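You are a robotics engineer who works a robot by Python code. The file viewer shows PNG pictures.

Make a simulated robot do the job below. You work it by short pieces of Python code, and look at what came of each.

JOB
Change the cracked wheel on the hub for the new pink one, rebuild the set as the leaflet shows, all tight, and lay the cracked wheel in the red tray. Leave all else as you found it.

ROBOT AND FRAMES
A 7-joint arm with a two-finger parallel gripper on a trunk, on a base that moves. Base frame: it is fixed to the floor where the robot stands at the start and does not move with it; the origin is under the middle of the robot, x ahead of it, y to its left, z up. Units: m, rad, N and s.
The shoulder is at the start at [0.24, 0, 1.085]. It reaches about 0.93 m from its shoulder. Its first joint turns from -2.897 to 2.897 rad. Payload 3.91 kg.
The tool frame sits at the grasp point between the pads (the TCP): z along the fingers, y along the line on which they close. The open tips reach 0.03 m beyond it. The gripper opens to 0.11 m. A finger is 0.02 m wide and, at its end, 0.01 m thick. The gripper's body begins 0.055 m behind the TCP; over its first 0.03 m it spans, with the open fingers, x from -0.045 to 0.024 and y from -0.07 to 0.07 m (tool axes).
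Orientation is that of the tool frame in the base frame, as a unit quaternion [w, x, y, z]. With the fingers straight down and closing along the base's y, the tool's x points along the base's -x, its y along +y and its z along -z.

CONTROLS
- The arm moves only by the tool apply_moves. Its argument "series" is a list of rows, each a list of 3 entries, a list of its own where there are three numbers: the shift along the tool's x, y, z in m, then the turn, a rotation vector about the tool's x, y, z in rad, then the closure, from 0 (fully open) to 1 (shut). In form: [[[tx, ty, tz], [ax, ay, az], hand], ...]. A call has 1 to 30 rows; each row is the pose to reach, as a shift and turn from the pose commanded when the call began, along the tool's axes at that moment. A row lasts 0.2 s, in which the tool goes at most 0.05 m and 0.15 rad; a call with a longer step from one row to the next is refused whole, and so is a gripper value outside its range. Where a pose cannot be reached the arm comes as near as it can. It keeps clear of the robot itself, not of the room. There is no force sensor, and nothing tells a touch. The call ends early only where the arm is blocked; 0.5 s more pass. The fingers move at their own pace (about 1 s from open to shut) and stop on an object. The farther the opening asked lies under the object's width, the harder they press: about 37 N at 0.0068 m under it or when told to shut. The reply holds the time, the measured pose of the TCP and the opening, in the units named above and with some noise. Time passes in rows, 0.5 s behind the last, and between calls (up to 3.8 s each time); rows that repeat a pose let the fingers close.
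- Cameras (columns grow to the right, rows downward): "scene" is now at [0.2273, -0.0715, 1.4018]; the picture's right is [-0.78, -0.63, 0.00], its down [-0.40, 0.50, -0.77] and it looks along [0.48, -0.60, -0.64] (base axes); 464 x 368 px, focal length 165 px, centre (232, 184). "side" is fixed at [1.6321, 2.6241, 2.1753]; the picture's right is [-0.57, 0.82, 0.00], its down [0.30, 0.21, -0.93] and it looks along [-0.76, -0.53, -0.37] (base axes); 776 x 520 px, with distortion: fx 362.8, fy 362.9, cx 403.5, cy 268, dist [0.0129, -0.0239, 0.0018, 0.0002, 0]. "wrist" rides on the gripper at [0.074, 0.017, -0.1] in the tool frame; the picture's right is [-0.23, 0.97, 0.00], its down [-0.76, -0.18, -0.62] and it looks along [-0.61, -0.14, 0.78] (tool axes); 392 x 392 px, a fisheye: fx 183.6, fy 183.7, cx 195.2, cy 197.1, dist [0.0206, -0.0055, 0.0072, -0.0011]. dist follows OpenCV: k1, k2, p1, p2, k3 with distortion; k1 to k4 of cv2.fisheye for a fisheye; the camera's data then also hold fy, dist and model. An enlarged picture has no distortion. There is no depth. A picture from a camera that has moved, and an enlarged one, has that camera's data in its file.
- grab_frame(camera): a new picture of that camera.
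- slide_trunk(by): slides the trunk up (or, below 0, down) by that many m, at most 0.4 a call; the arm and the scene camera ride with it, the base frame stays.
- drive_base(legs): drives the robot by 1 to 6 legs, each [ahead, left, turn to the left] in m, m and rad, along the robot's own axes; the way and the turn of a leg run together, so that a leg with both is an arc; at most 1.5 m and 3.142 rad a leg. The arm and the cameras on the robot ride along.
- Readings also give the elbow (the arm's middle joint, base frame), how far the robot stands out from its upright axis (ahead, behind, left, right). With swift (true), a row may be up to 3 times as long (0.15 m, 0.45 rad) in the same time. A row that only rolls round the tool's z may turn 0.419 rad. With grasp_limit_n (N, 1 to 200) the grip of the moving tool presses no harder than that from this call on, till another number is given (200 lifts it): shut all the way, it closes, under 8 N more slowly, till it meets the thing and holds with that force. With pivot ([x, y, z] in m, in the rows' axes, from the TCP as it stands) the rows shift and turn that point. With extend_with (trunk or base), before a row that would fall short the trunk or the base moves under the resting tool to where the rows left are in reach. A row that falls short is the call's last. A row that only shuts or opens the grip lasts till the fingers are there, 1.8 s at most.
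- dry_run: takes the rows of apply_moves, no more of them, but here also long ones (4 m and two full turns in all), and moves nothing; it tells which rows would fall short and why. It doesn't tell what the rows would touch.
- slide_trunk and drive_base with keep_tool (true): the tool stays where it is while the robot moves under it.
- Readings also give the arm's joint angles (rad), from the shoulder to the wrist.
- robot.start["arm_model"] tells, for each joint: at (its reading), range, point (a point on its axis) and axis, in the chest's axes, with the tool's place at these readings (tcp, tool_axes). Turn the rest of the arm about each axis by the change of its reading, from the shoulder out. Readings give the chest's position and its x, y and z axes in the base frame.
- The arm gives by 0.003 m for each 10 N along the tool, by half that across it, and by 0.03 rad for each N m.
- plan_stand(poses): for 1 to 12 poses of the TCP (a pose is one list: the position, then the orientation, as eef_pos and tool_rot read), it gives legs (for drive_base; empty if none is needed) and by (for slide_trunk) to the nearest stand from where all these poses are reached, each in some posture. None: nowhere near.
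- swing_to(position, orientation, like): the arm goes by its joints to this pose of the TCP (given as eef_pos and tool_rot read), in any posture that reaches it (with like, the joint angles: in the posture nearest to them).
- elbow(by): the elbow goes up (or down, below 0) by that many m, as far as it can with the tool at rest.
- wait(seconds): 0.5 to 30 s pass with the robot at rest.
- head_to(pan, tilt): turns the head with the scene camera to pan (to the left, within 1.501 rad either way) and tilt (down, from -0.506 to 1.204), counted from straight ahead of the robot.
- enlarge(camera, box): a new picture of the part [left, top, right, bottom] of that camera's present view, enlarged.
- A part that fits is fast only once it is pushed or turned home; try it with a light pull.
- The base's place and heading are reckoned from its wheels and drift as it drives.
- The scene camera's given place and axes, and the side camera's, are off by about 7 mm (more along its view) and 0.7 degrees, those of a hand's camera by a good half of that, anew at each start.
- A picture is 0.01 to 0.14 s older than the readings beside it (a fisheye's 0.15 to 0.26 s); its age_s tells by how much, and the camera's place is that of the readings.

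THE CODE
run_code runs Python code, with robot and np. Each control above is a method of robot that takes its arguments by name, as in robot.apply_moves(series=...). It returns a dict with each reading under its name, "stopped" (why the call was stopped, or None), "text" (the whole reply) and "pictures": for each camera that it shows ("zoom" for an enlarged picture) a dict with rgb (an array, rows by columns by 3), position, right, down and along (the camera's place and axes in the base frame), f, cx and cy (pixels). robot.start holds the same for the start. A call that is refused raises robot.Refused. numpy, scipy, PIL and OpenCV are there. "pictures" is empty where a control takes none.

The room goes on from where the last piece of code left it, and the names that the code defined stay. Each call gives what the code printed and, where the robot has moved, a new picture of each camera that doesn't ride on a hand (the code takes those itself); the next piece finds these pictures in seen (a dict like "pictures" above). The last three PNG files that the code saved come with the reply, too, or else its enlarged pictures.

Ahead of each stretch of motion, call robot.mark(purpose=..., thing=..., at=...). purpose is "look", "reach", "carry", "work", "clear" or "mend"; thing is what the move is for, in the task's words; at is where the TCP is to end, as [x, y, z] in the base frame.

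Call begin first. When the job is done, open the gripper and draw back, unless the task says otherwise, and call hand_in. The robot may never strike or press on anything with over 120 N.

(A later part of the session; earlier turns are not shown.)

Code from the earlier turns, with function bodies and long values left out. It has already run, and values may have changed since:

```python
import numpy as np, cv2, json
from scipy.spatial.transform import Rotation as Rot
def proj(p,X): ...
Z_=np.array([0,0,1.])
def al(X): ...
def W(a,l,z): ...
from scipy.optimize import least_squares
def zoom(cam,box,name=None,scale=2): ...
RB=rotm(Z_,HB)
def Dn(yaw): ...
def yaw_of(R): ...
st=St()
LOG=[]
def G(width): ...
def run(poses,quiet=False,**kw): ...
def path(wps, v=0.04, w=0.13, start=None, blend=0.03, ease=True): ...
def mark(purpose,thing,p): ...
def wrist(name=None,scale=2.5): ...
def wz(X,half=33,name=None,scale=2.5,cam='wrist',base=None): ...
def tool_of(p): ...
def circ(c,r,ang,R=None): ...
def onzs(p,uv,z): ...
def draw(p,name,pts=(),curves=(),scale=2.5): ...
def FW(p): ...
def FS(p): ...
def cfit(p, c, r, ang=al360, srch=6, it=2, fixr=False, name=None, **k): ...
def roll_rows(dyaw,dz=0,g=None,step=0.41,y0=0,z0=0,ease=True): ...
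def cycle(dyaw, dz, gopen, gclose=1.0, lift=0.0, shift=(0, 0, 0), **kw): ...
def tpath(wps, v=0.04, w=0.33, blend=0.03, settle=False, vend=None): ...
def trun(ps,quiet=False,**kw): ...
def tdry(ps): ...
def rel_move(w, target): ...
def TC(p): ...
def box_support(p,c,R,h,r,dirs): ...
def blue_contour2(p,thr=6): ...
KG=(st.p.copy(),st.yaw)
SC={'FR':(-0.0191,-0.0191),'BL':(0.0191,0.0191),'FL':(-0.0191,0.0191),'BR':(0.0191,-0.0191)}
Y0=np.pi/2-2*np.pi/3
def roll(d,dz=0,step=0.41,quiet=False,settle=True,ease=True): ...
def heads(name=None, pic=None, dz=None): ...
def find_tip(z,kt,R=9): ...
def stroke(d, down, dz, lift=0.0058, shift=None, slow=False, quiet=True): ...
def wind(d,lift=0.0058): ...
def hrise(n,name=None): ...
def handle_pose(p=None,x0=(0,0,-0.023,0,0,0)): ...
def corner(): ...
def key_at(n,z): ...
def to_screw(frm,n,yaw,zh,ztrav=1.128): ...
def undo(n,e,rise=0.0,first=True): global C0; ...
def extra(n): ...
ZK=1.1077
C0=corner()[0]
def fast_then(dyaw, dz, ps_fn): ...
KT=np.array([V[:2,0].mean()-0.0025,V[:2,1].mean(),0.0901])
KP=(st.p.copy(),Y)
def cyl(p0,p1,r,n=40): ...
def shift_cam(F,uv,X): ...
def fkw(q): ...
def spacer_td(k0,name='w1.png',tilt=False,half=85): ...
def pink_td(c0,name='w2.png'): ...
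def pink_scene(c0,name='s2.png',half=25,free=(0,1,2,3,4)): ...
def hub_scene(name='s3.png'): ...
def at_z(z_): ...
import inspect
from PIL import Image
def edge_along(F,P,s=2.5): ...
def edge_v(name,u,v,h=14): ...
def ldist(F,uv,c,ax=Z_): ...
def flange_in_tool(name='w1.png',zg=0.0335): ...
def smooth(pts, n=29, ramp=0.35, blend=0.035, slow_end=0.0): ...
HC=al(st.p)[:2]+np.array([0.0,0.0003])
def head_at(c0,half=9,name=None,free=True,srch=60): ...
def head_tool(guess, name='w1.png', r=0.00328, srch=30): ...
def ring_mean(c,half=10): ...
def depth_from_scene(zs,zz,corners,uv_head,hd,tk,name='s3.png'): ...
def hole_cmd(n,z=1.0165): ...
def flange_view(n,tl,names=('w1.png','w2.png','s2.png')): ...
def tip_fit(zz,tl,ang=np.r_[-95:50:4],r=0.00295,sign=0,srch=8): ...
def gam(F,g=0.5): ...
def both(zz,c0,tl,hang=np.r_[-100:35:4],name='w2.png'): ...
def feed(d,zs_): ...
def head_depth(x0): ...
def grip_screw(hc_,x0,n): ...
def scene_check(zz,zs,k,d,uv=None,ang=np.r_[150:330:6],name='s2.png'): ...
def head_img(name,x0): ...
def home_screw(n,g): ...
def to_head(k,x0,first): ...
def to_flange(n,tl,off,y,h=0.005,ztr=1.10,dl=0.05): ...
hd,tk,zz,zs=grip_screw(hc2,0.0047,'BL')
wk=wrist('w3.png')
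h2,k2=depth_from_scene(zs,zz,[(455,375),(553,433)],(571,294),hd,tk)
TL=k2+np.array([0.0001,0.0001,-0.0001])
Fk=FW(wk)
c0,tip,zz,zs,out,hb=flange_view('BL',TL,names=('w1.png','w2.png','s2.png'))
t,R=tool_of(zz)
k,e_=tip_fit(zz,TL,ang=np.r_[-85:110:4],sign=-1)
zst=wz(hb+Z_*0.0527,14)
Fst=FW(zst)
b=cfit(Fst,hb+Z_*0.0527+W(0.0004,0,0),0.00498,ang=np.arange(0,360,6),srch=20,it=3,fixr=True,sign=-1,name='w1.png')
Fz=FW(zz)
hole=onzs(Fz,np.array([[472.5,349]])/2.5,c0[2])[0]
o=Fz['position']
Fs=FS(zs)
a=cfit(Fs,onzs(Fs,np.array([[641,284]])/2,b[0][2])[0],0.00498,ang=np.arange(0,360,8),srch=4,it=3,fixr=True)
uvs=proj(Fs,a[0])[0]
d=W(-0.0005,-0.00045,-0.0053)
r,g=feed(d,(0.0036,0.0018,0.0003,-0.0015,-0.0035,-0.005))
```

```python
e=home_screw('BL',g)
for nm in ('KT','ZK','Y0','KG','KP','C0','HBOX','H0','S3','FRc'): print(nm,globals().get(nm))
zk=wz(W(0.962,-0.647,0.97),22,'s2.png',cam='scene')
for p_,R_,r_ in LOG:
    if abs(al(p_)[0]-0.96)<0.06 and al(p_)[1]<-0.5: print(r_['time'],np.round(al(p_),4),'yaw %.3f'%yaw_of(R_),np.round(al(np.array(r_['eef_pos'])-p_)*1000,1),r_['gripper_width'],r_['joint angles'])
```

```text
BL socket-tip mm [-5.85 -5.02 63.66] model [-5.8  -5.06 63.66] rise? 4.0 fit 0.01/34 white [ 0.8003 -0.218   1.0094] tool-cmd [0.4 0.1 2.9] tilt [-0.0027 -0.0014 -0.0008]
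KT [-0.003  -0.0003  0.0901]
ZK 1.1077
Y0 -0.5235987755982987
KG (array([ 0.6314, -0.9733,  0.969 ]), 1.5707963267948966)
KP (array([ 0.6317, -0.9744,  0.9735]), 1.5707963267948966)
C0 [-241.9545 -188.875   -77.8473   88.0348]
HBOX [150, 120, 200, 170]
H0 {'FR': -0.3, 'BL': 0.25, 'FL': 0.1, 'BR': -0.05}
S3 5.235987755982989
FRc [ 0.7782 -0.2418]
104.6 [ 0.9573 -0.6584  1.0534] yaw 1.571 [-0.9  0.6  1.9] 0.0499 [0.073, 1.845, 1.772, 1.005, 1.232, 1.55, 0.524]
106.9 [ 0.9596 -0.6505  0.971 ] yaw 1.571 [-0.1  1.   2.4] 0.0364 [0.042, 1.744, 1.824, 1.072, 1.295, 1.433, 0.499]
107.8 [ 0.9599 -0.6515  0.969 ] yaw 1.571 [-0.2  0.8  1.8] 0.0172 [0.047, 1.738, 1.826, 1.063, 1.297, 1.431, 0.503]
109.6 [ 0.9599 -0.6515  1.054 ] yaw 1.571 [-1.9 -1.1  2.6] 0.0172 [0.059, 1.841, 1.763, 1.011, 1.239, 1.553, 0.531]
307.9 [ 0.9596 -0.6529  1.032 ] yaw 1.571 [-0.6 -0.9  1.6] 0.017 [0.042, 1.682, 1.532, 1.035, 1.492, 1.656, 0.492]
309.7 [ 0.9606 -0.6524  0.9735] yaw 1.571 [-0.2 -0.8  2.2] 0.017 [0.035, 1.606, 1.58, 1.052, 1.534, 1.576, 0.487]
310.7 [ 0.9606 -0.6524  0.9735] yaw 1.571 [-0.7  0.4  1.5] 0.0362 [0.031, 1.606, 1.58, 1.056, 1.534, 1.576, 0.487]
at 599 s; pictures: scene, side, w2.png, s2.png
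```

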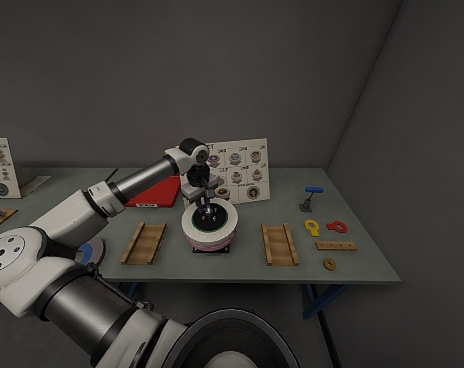

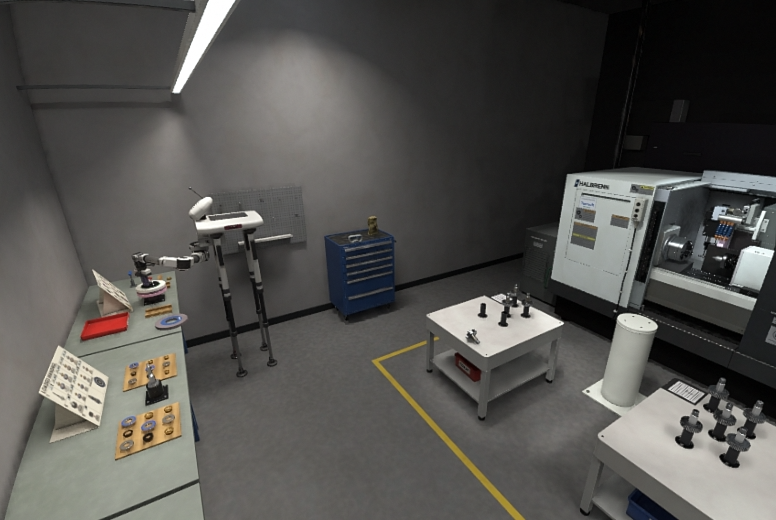

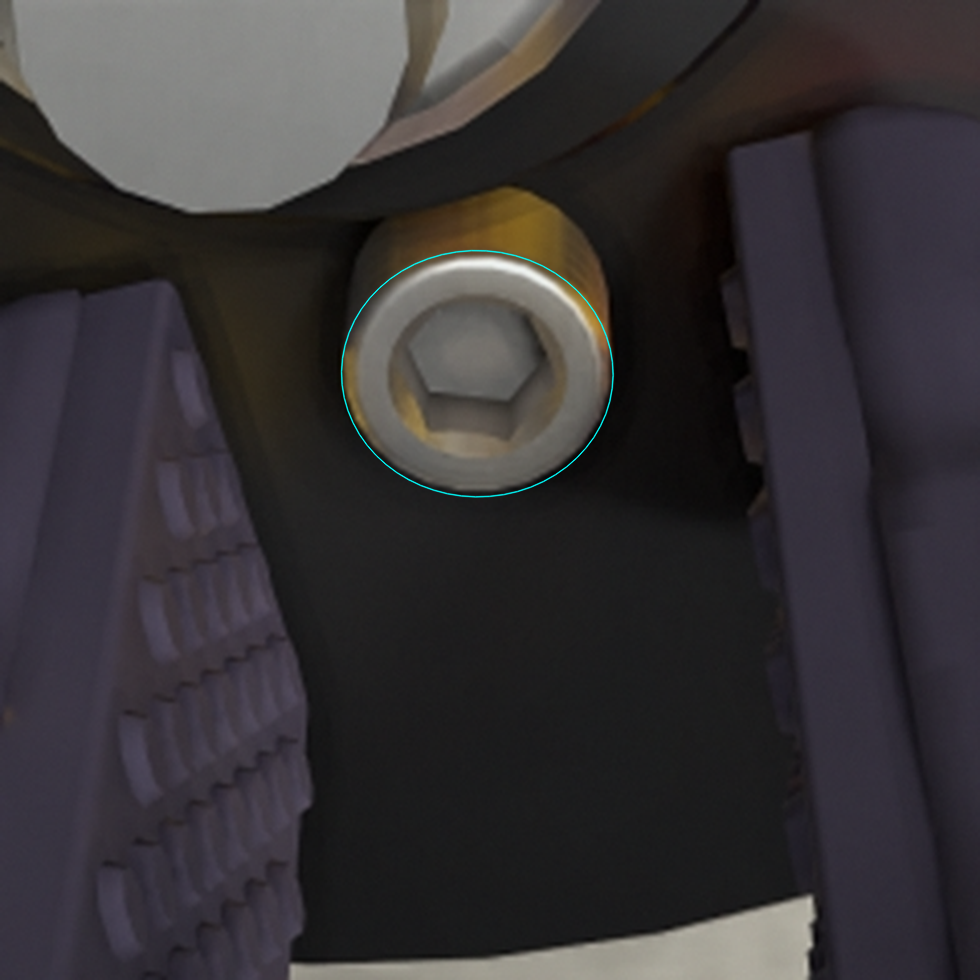

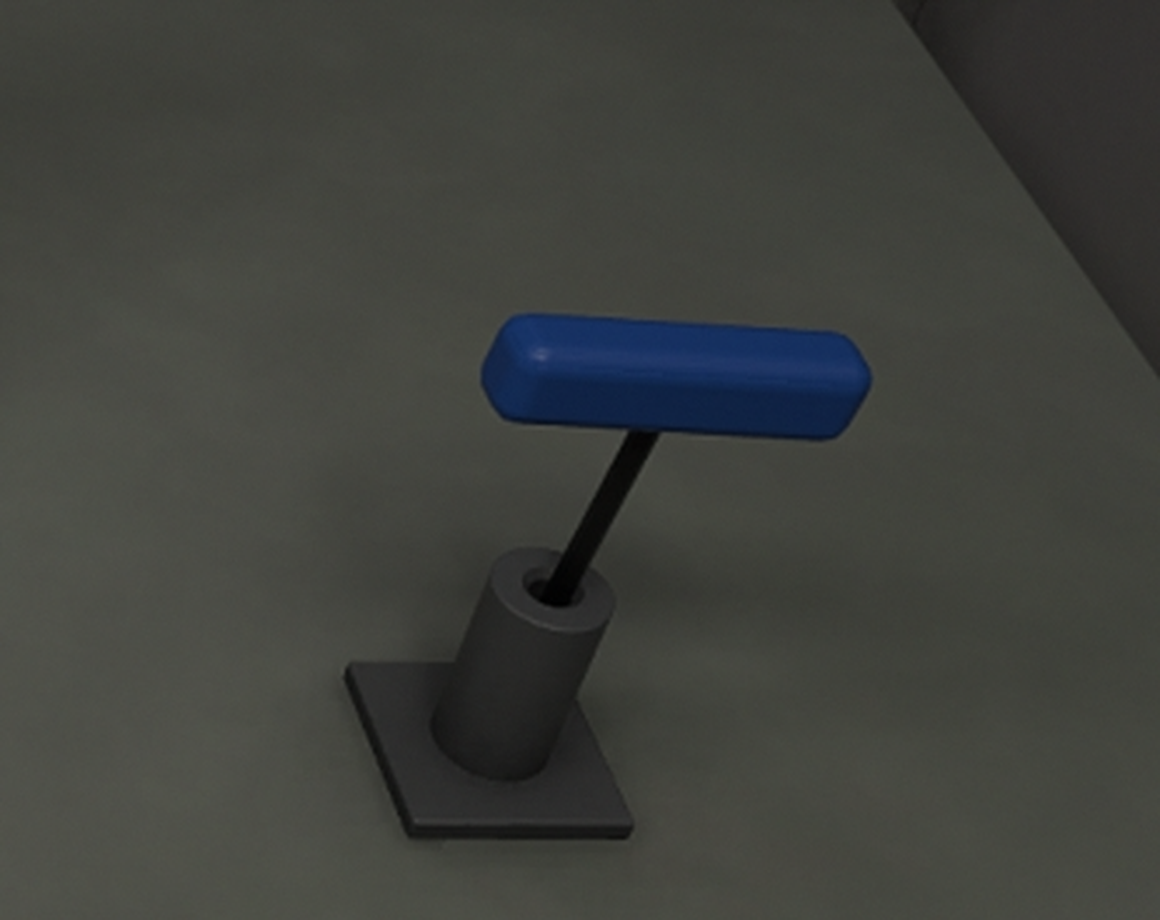

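```python
KH=W(0.9625,-0.652,1.048); p0=st.p.copy(); Y2=np.pi/2
mark('reach','key',W(0.9625,-0.652,0.972))
ps=tpath([(p0+Z_*0.02,st.yaw,G(0.021),0.015),(p0+W(0.003,0,0.058),st.yaw,G(0.024),0.025),(W(0.835,-0.30,1.113),1.0,G(0.035)),(W(0.90,-0.55,1.095),Y2,G(0.04)),(KH+Z_*0.025,Y2,G(0.04)),(KH,Y2,G(0.04),0.015)],blend=0.02,settle=True)
tdry(ps); r=trun(ps+[ps[-1]],grasp_limit_n=200)
w=wrist('w.png'); zw=wz(W(0.9625,-0.655,0.975),50,'w1.png'); zk2=wz(W(0.962,-0.647,0.96),16,'s2.png',cam='scene')
```

```text
every row is in reach
t 603.5 stop None | alz [ 0.9628 -0.6532  1.0512] yaw 1.568 err mm [ 0.3 -1.2  3.2] rot [-0.007 -0.    -0.002] w 0.0401 
   q [0.047, 1.791, 1.669, 1.021, 1.328, 1.597, 0.517] elb [ 0.75 -0.35  1.24] trunk [-0.677, 0.006]
at 604 s; pictures: scene, side, w.png, w1.png, s2.png
```

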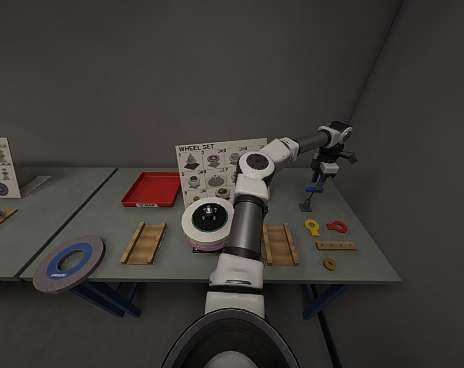

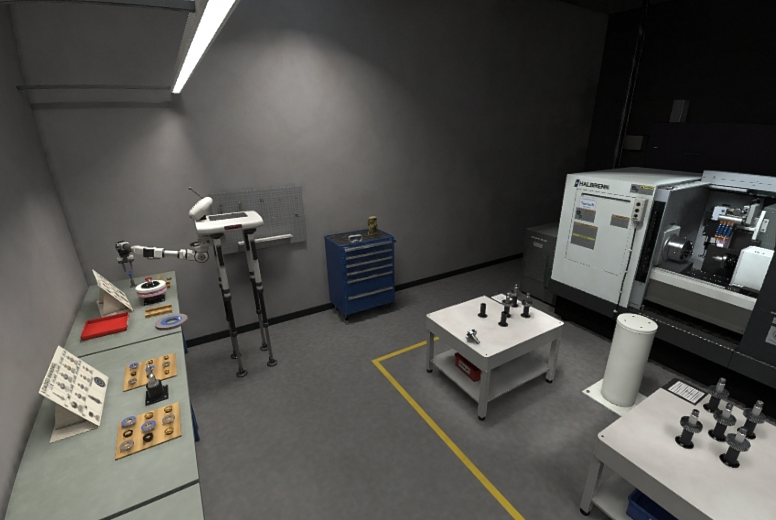

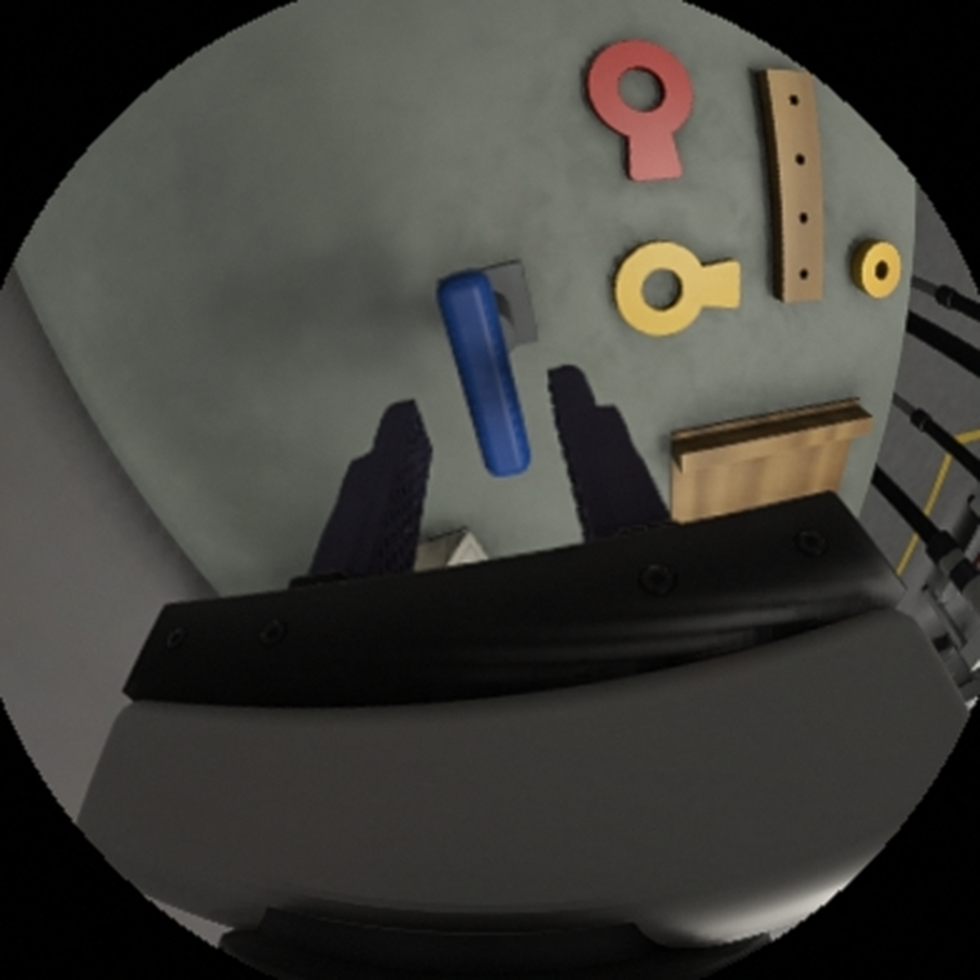

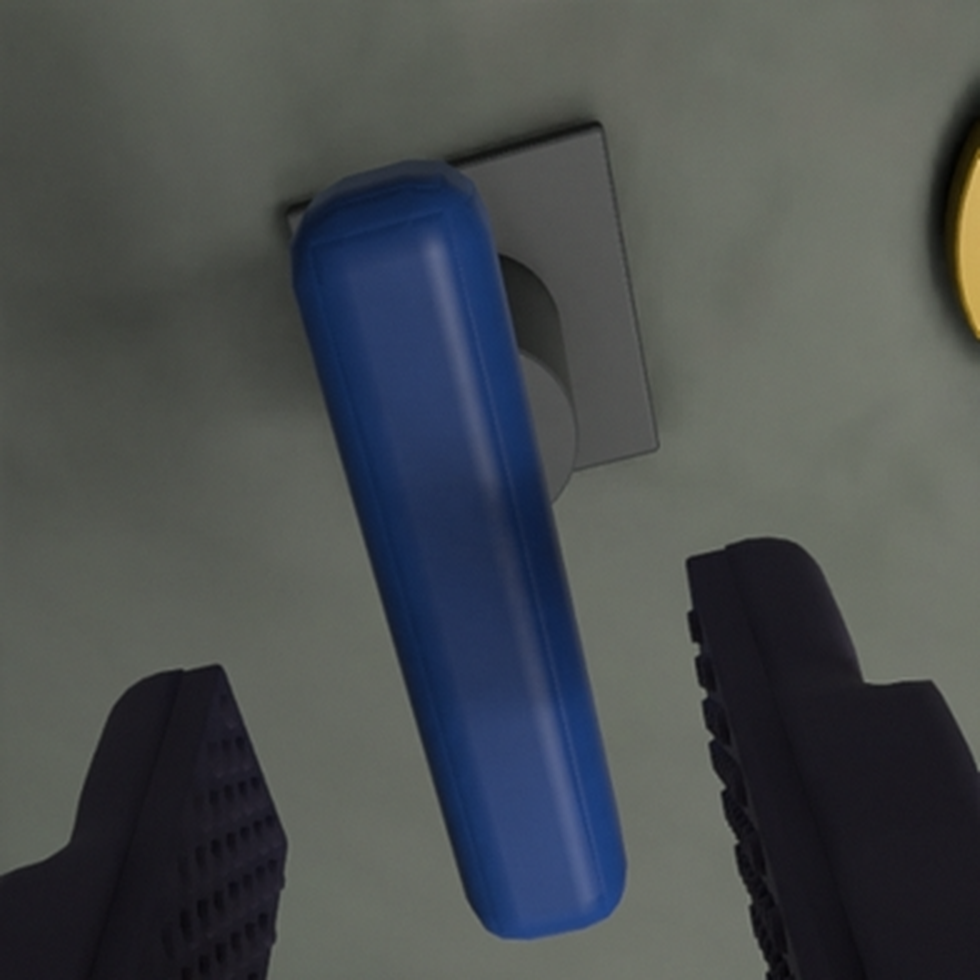

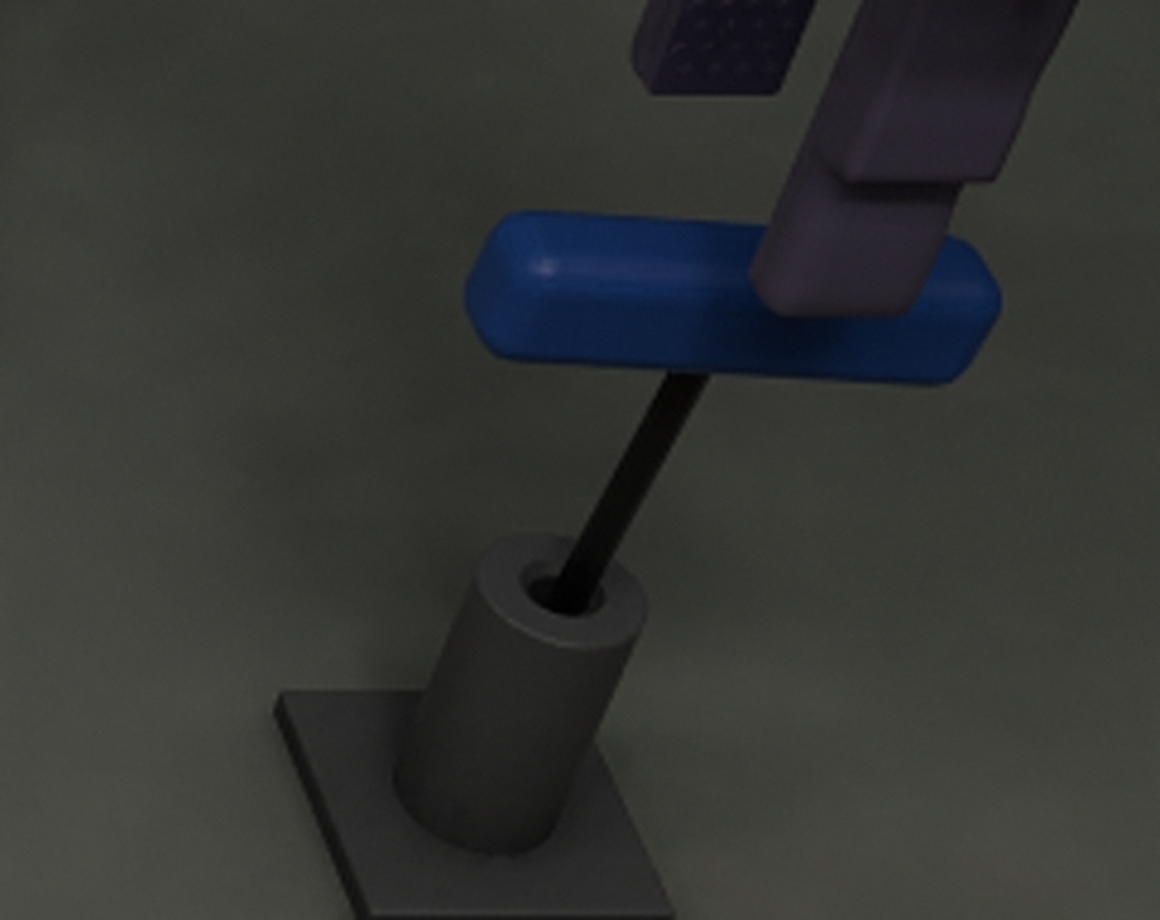

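```python
Fw=FW(zw); Fs=FS(zk); cw=blue_contour2(zw); cs=blue_contour2(zk)
D36=np.array([[np.cos(a),np.sin(a)] for a in np.radians(np.arange(0,360,10))])
# shaft centre line in the scene picture
g_=zk['rgb'].astype(float).mean(2); sh=[]
for v in range(178,232,4):
    u0=int(257-(v-178)*0.56); row=g_[v,u0-14:u0+15]; bg=np.median(np.r_[row[:4],row[-4:]]); wgt=np.clip(bg-row-4,0,None)
    if v<216: sh.append((u0-14+(np.arange(29)*wgt).sum()/wgt.sum()+0.5,v+0.5))
sh=np.array(sh)
Rk0=Dn(Y2); HH=np.array([0.0375,0.009,0.0101])
def pose(v): return W(0.9635,-0.659,0.996)+RB@v[:3],Rot.from_rotvec(RB@v[3:6]).as_matrix()@Rk0
def f(v):
    c,Rk=pose(v); F2=dict(Fs); F2['position']=Fs['position']+Fs['right']*v[6]+Fs['down']*v[7]
    e1=box_support(Fw,c,Rk,HH,0.005,D36)-(cw@D36.T).max(0)+v[8]*1000
    e2=box_support(F2,c,Rk,HH,0.005,D36)-(cs@D36.T).max(0)+v[9]*1000
    q=proj(F2,np.array([c+Rk[:,2]*0.01,c+Rk[:,2]*0.07])); n=np.array([q[1,1]-q[0,1],q[0,0]-q[1,0]]); n/=np.linalg.norm(n)
    return np.r_[e1,e2,(sh-q[0])@n*2,v[6]/0.004,v[7]/0.004,v[8]/0.0005,v[9]/0.0005]
s=least_squares(f,np.zeros(10),x_scale=[1e-3]*3+[.01]*3+[1e-3]*4,loss='soft_l1',f_scale=0.5); ck,Rk=pose(s.x)
print(al(ck),'rot (a,l,z)',np.round(s.x[3:6],4),'shift',np.round(s.x[6:]*1000,2),np.abs(s.fun[:36]).mean(),np.abs(s.fun[36:72]).mean(),np.abs(s.fun[72:-4]).mean())
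print('tip',al(ck+Rk[:,2]*0.109),'at holder top',al(ck+Rk[:,2]*(ck[2]-0.9345)))
t,R=tool_of(zw); print('tool',al(t),'tool rot',RB.T@Rot.from_matrix(R@Rk0.T).as_rotvec())
a=cfit(Fw,W(0.9635,-0.649,0.9345),0.0125,ang=np.arange(130,230,4),srch=12,it=3,fixr=True,name='w2.png'); print('holder wrist',al(a[0]),a[1:])
F2=dict(Fs); F2['position']=Fs['position']+Fs['right']*s.x[6]+Fs['down']*s.x[7]
a=cfit(gam(F2),onzs(F2,np.array([[552,590]])/2.5,0.9345)[0],0.0125,srch=4,it=3,thr=0.8,name='s2.png'); print('holder scene',al(a[0]),a[1:])
```

```text
[ 0.9634 -0.654   0.999 ] rot (a,l,z) [ 0.0732 -0.0099  0.0074] shift [-2.64 -3.86 -1.79  0.17] 0.399126402006256 0.19209671834978667 0.05052434750852186
tip [ 0.9644 -0.6461  0.8903] at holder top [ 0.964  -0.6493  0.9347]
tool [ 0.964  -0.6529  1.0519] tool rot [-0.0037  0.0003 -0.    ]
holder wrist [ 0.964  -0.6469  0.9345] (0.0125, 4.961927593704826e-05, 25)
holder scene [ 0.9643 -0.6477  0.9345] (np.float64(0.013212725692858713), 9.345725897889727e-05, 57)
at 604 s; pictures: w2.png, s2.png
```

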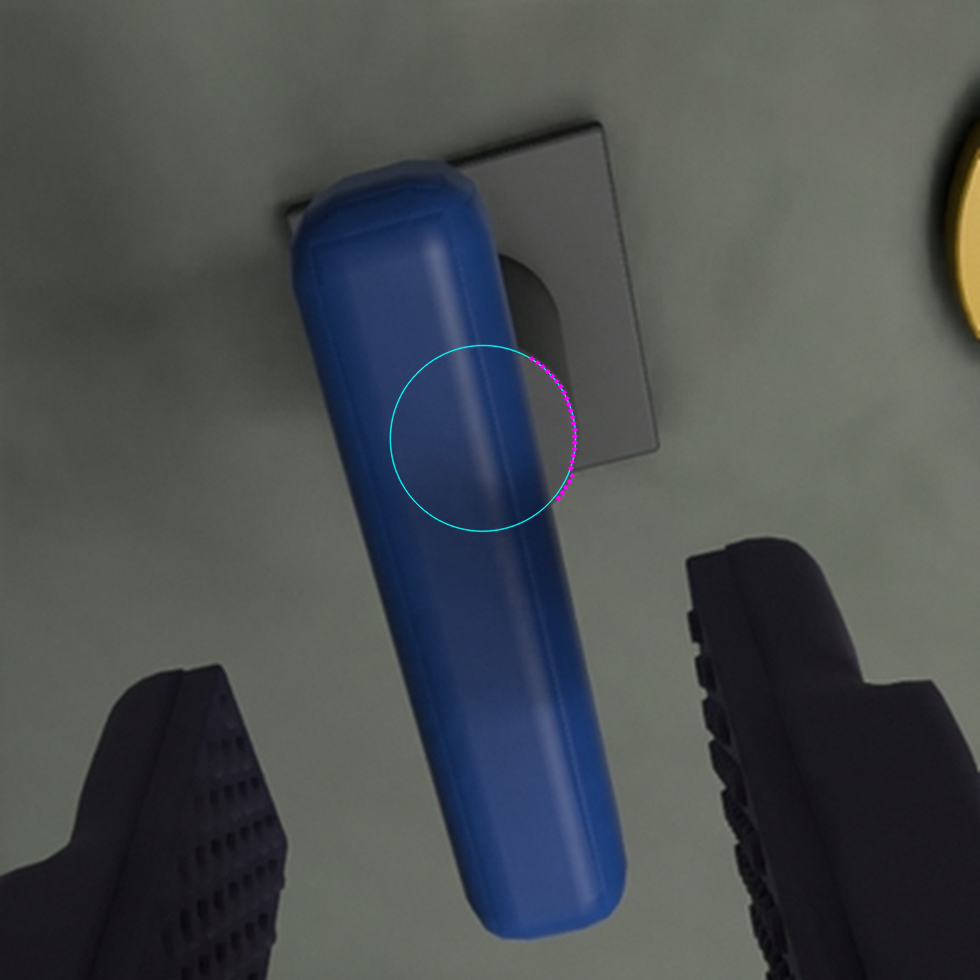

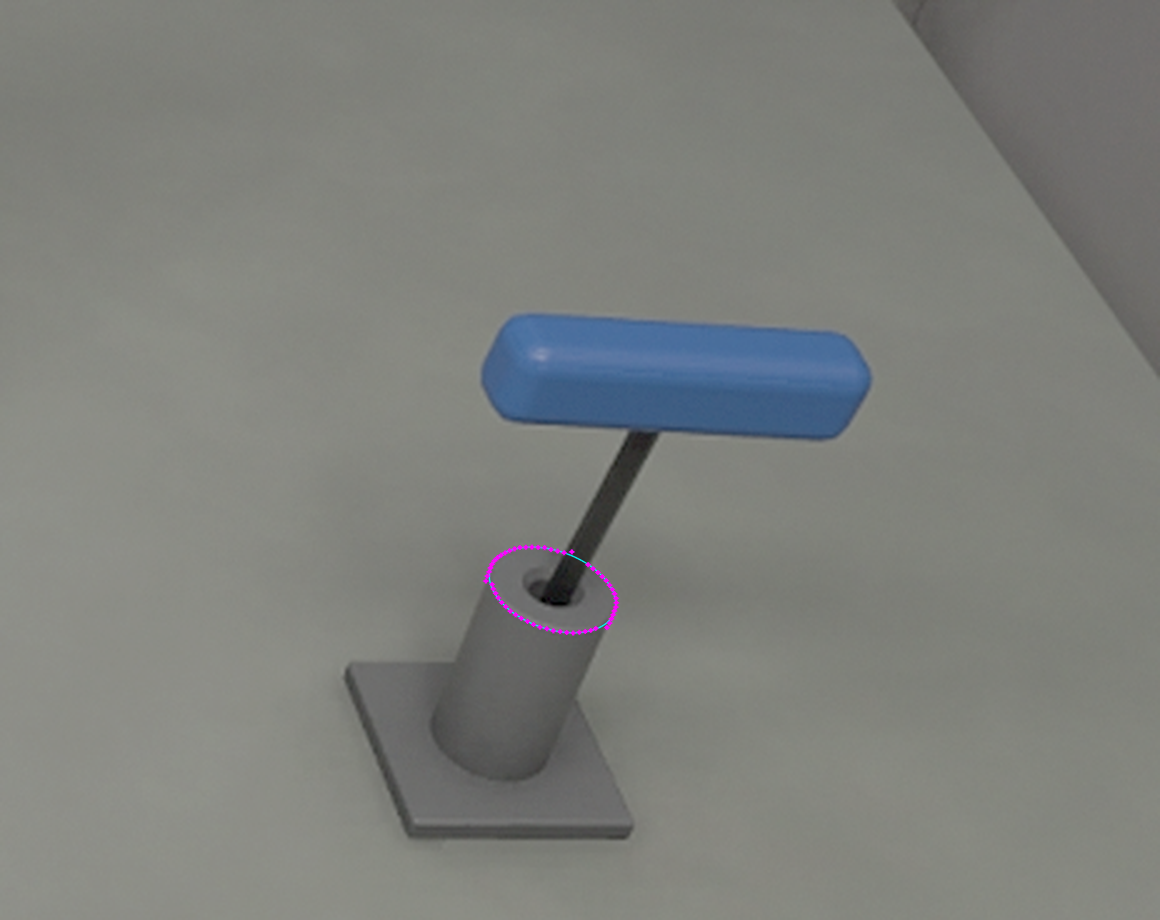

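```python
t,R=tool_of(zw)
Rg=Rot.from_rotvec(RB@np.array([0.0732+0.004,-0.008,0.005])).as_matrix()@Dn(Y2)
Gk=rel_move(zw,ck+Rk[:,2]*0.0225); print(al(Gk))
HOLD=st.p+(W(0.9643,-0.6475,0.9345)-t); print('holder cmd',al(HOLD))
mark('reach','key',Gk)
ps=path([(Gk-Rg[:,2]*0.055,Rg,G(0.036)),(Gk,Rg,G(0.03))],v=0.016,blend=0.008)
r=run(ps+[ps[-1]]*2)
p=zoom('wrist',[115,95,285,265],'w1.png',2.5); x,res=handle_pose(p); print(np.round(x,4),res)
```

```text
[ 0.9621 -0.6515  0.9726]
holder cmd [ 0.9628 -0.6466  0.9306]
t 605.4 stop None | alz [ 0.9616 -0.6512  0.9747] yaw 1.576 err mm [-0.5  0.3  2.1] rot [ 0.001 -0.001  0.001] w 0.0293 
   q [0.08, 1.707, 1.756, 1.026, 1.4, 1.548, 0.485] elb [ 0.76 -0.37  1.2 ] trunk [-0.677, 0.006]
[-0.0017 -0.0025 -0.0152 -0.0019 -0.0038  0.0009] 0.2949682961327177
at 605 s; pictures: scene, side, w1.png
```

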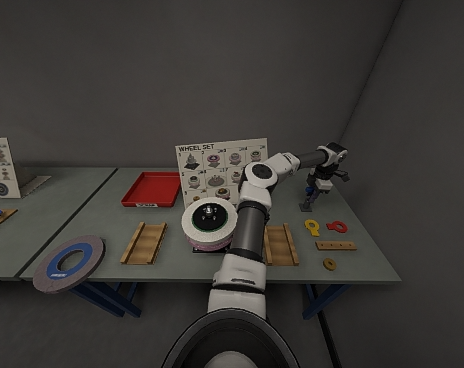

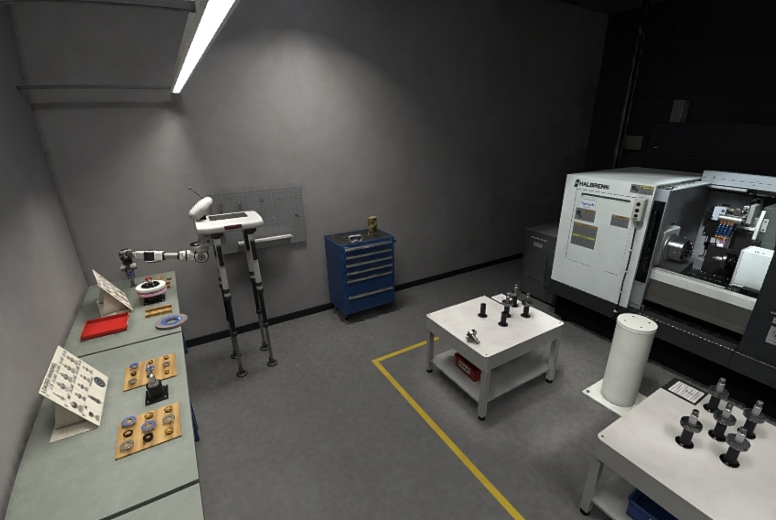

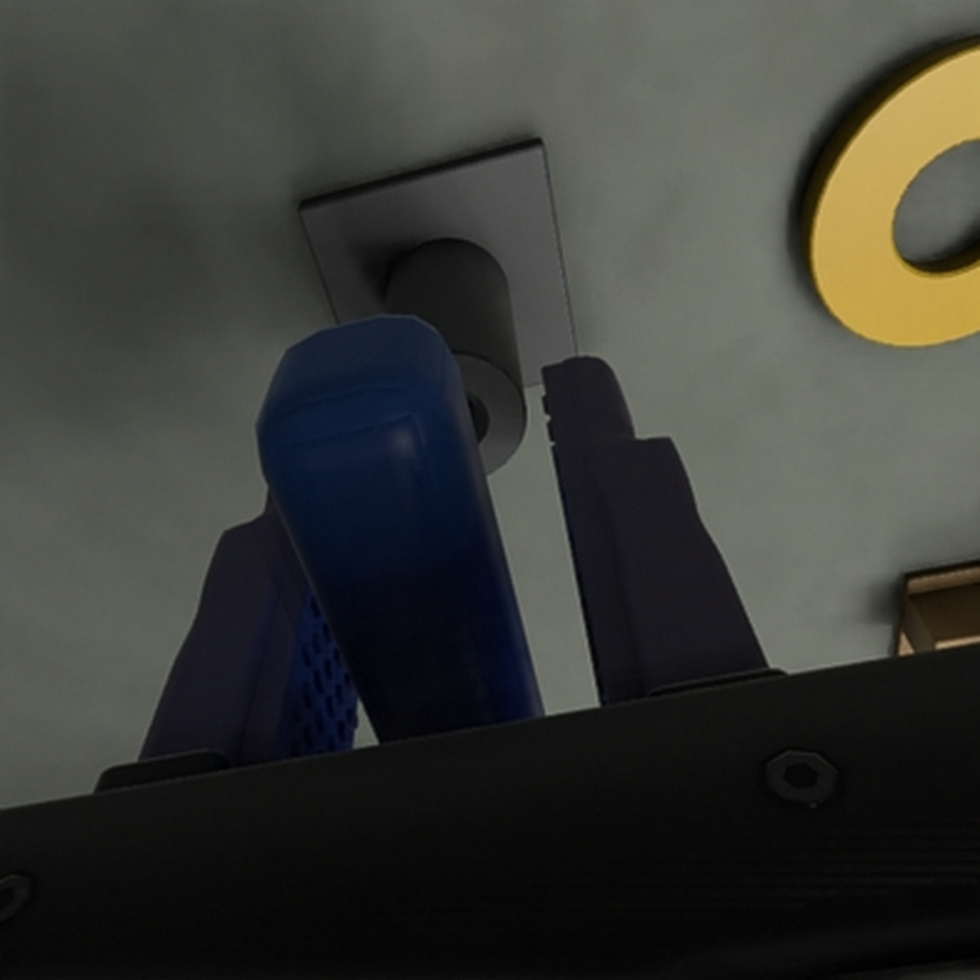

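```python
T=TC(p); c_=blue_contour2(p)
def outline(F,c,Rk):
    s_=box_support(F,c,Rk,HH,0.005,D36); return np.array([np.linalg.solve(np.array([D36[i],D36[(i+1)%36]]),[s_[i],s_[(i+1)%36]]) for i in list(range(36))+[0]])
im=np.ascontiguousarray(cv2.resize(gam(p,0.6)['rgb'],None,fx=2.5,fy=2.5,interpolation=cv2.INTER_CUBIC))
cv2.polylines(im,[(outline(T,np.array([0,0,-0.0225]),np.eye(3))*2.5).astype(np.int32)],True,(0,255,255),1); cv2.polylines(im,[(c_*2.5).astype(np.int32)],True,(255,0,255),1); Image.fromarray(im).save('w1.png')
zk3=wz(W(0.962,-0.647,0.965),14,cam='scene'); t,R=tool_of(p)
im=Image.fromarray(gam(zk3,0.55)['rgb']); im.resize((im.width*5//2,im.height*5//2),Image.BICUBIC).save('s2.png')
```

```text
at 605 s; pictures: w1.png, s2.png
```

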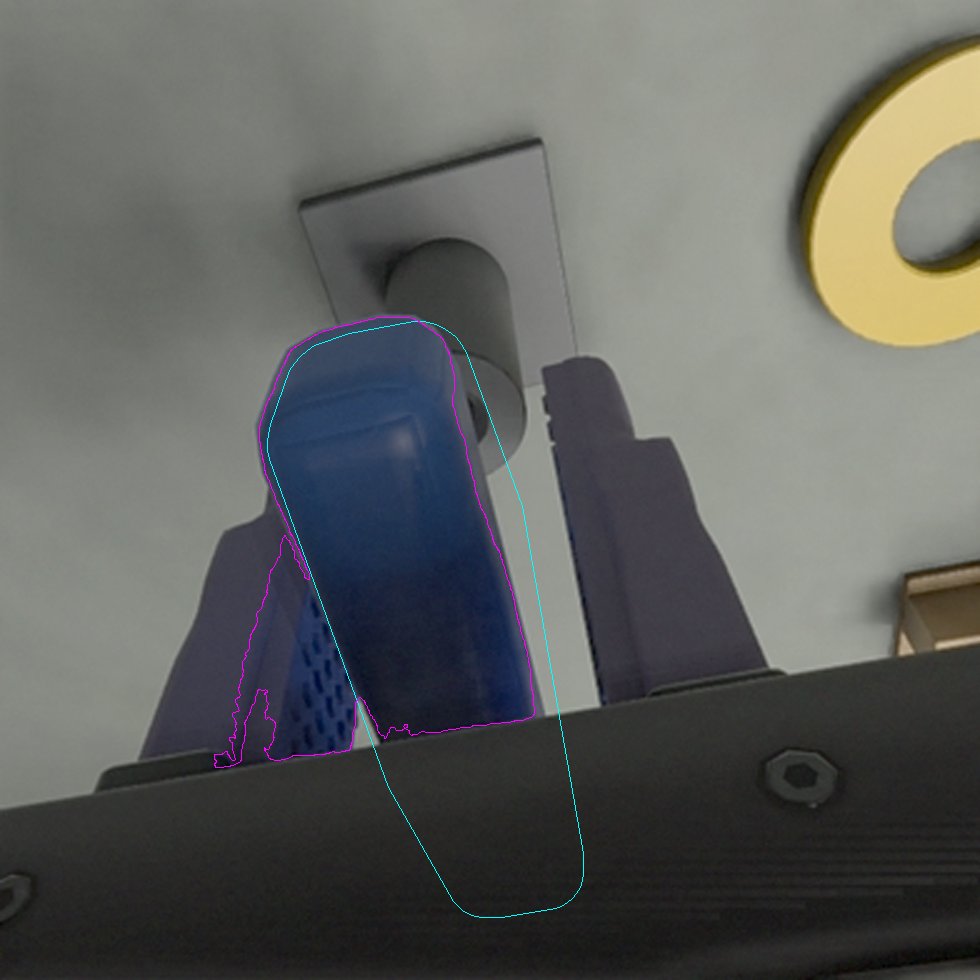

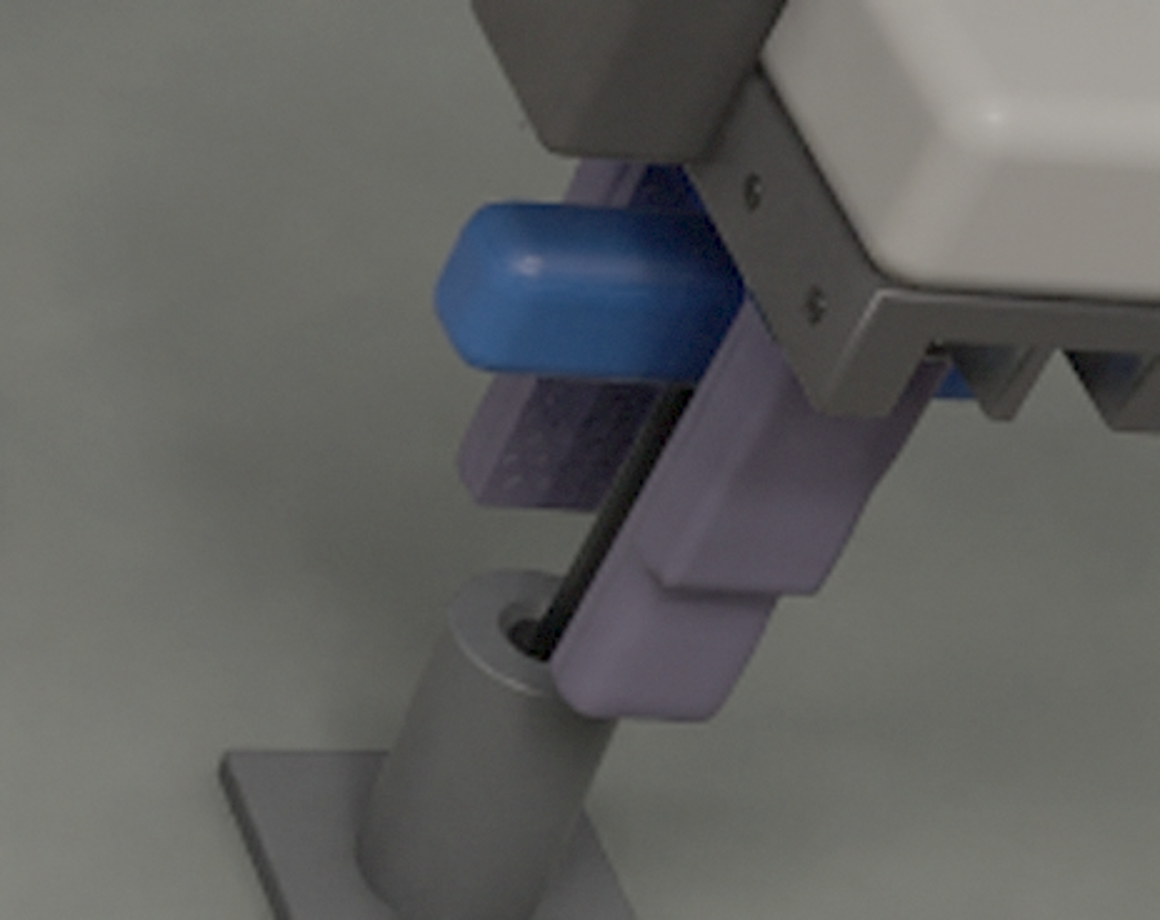

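```python
Fs3=FS(zk3); hw=st.last['gripper_width']/2+0.0008
F2=shift_cam(Fs3,np.array([479,505])/2.5,t+R@np.array([-0.0097,-hw,0.0316]))
print('near corner',proj(F2,t+R@np.array([-0.0097,hw,0.0316]))*2.5)
g_=zk3['rgb'].astype(float).mean(2); le=[]
for v in range(208,226,2):   # left edge of the shaft against the bench
    u0=int((592-(v*2.5-535)*0.53)/2.5); row=g_[v,u0-6:u0+6]; dg=-np.diff(row); i=np.argmax(dg); wv=dg[max(i-2,0):i+3].clip(0); le.append((u0-6+(np.arange(max(i-2,0),max(i-2,0)+len(wv))*wv).sum()/wv.sum()+1.0,v+0.5))
le=np.array(le); print(le*2.5)
for yy in (-0.0005,-0.0012,-0.002):
    def f(x):
        q=proj(F2,np.array([t+R@np.array([x[0],yy,z]) for z in (-0.01,0.04)])); n=np.array([q[1,1]-q[0,1],q[0,0]-q[1,0]]); n/=np.linalg.norm(n); n*=-np.sign(n[0])
        pr=0.0027*F2['f']/((t-F2['position'])@F2['along'])*1.02; return (le-q[0])@n-pr
    s=least_squares(f,[0.0],x_scale=1e-3); print('y',yy,'x',s.x*1000,np.abs(s.fun).mean())
cur=[np.array([[x,y,0.0316] for x,y in [(-0.0097,hw+0.01),(-0.0097,hw),(0.0097,hw),(0.0097,hw+0.01),(-0.0097,hw+0.01)]])@R.T+t,np.array([[x,y,0.0316] for x,y in [(-0.0097,-hw-0.01),(-0.0097,-hw),(0.0097,-hw)]])@R.T+t,np.array([[0,0,z] for z in (-0.012,0.045)])@R.T+t]
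draw(gam(F2,0.55),'s2.png',curves=cur,scale=2.5)
im=np.array(Image.open('s2.png')); cv2.polylines(im,[(outline(F2,t+R@np.array([0,-0.0012,-0.0225]),R)*2.5).astype(np.int32)],True,(255,0,255),1); Image.fromarray(im).save('s2.png')
```

```text
near corner [[555.9749 664.2108]]
[[595.8708 521.25  ]
 [591.7391 526.25  ]
 [590.6548 531.25  ]
 [586.933  536.25  ]
 [584.6221 541.25  ]
 [581.0556 546.25  ]
 [579.517  551.25  ]
 [574.9691 556.25  ]
 [573.9183 561.25  ]]
y -0.0005 x [0.0797] 0.21583179922294113
y -0.0012 x [0.599] 0.21583179922928794
y -0.002 x [1.1926] 0.21583179922404602
at 605 s; pictures: s2.png
```

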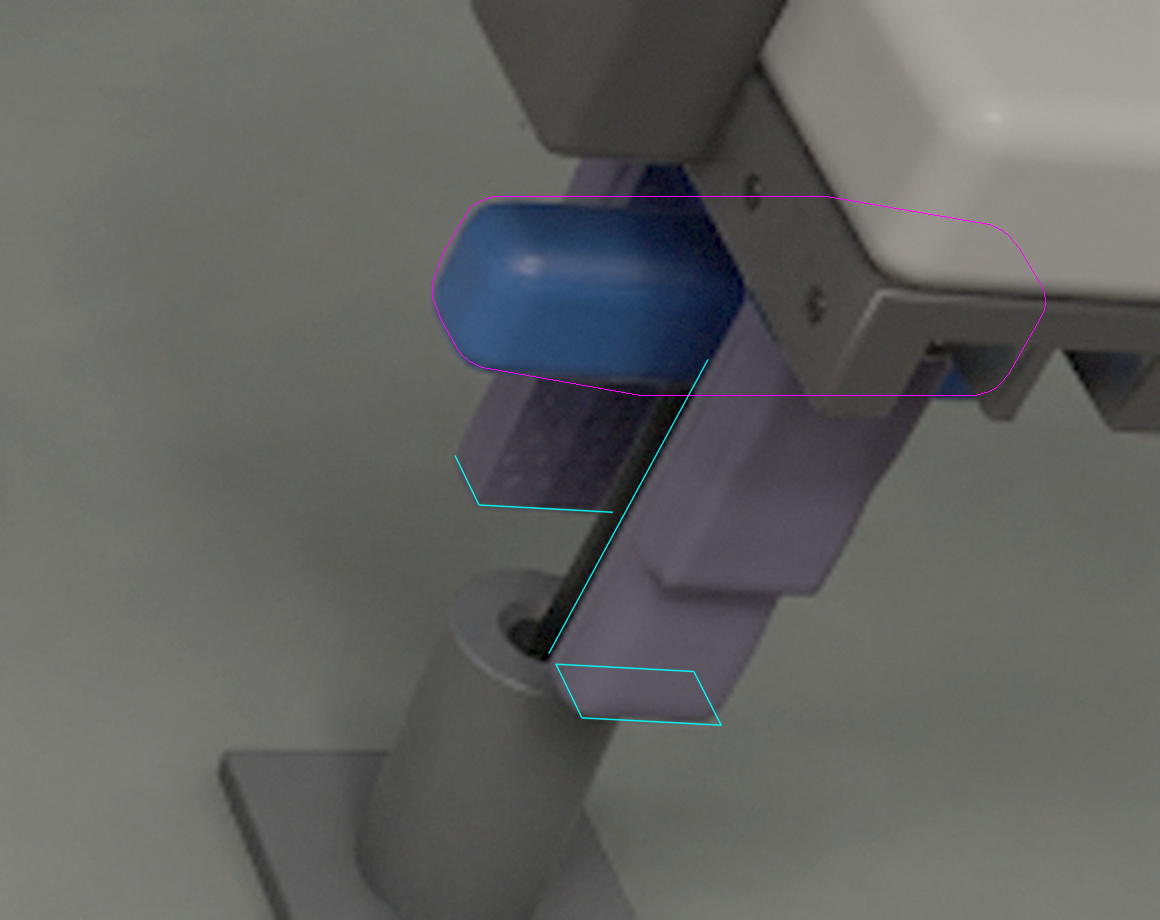

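```python
Gk=st.p+st.R@np.array([0.0004,-0.001,0])
r=run([(Gk,Rg,G(0.024)),(Gk,Rg,1.0)],grasp_limit_n=200)
mid=Gk+Rg[:,2]*0.062; KUP=mid+Z_*0.062; print(al(KUP)); KG2=(Gk.copy(),Rg.copy(),KUP.copy())
mark('carry','key',W(*(HC+SC['FR']),1.118))
rv=Rot.from_matrix(Dn(Y2)@Rg.T).as_rotvec(); ps=[]
for s_,dz in [(0.3,0.001),(0.7,0.004),(1,0.010),(1,0.02),(1,0.034),(1,0.048),(1,0.058),(1,0.063),(1,0.063)]:
    Rr=Rot.from_rotvec(rv*s_).as_matrix()@Rg; ps.append((mid-Rr[:,2]*0.062+Z_*dz,Rr,1.0))
r=run(ps); st.yaw=Y2
w=wrist(); t,R=tool_of(w); KT=np.array([0.0,-0.0003,0.0875])
z=wz(t+R@KT,14,'w1.png'); zk4=wz(t+R@np.array([0,0,0.06]),14,cam='scene'); im=Image.fromarray(gam(zk4,0.55)['rgb']); im.resize((im.width*5//2,im.height*5//2),Image.BICUBIC).save('s2.png')
print(find_tip(z,KT,R=25))
```

```text
t 606.1 stop None | alz [ 0.9618 -0.6526  0.9754] yaw 1.576 err mm [-1.3 -0.7  2.8] rot [ 0.001 -0.001  0.001] w 0.0172 
   q [0.086, 1.707, 1.758, 1.016, 1.401, 1.55, 0.489] elb [ 0.76 -0.37  1.2 ] trunk [-0.677, 0.006]
[ 0.9636 -0.6471  0.9728]
t 608.2 stop None | alz [ 0.9637 -0.6481  1.0391] yaw 1.576 err mm [ 0.1 -1.   3.3] rot [-0.006 -0.001  0.005] w 0.0171 
   q [0.03, 1.778, 1.674, 1.047, 1.339, 1.581, 0.504] elb [ 0.76 -0.35  1.23] trunk [-0.677, 0.006]
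(array([0.0029, 0.0012, 0.0875]), np.float64(0.10296352912706597))
at 608 s; pictures: scene, side, w1.png, s2.png
```

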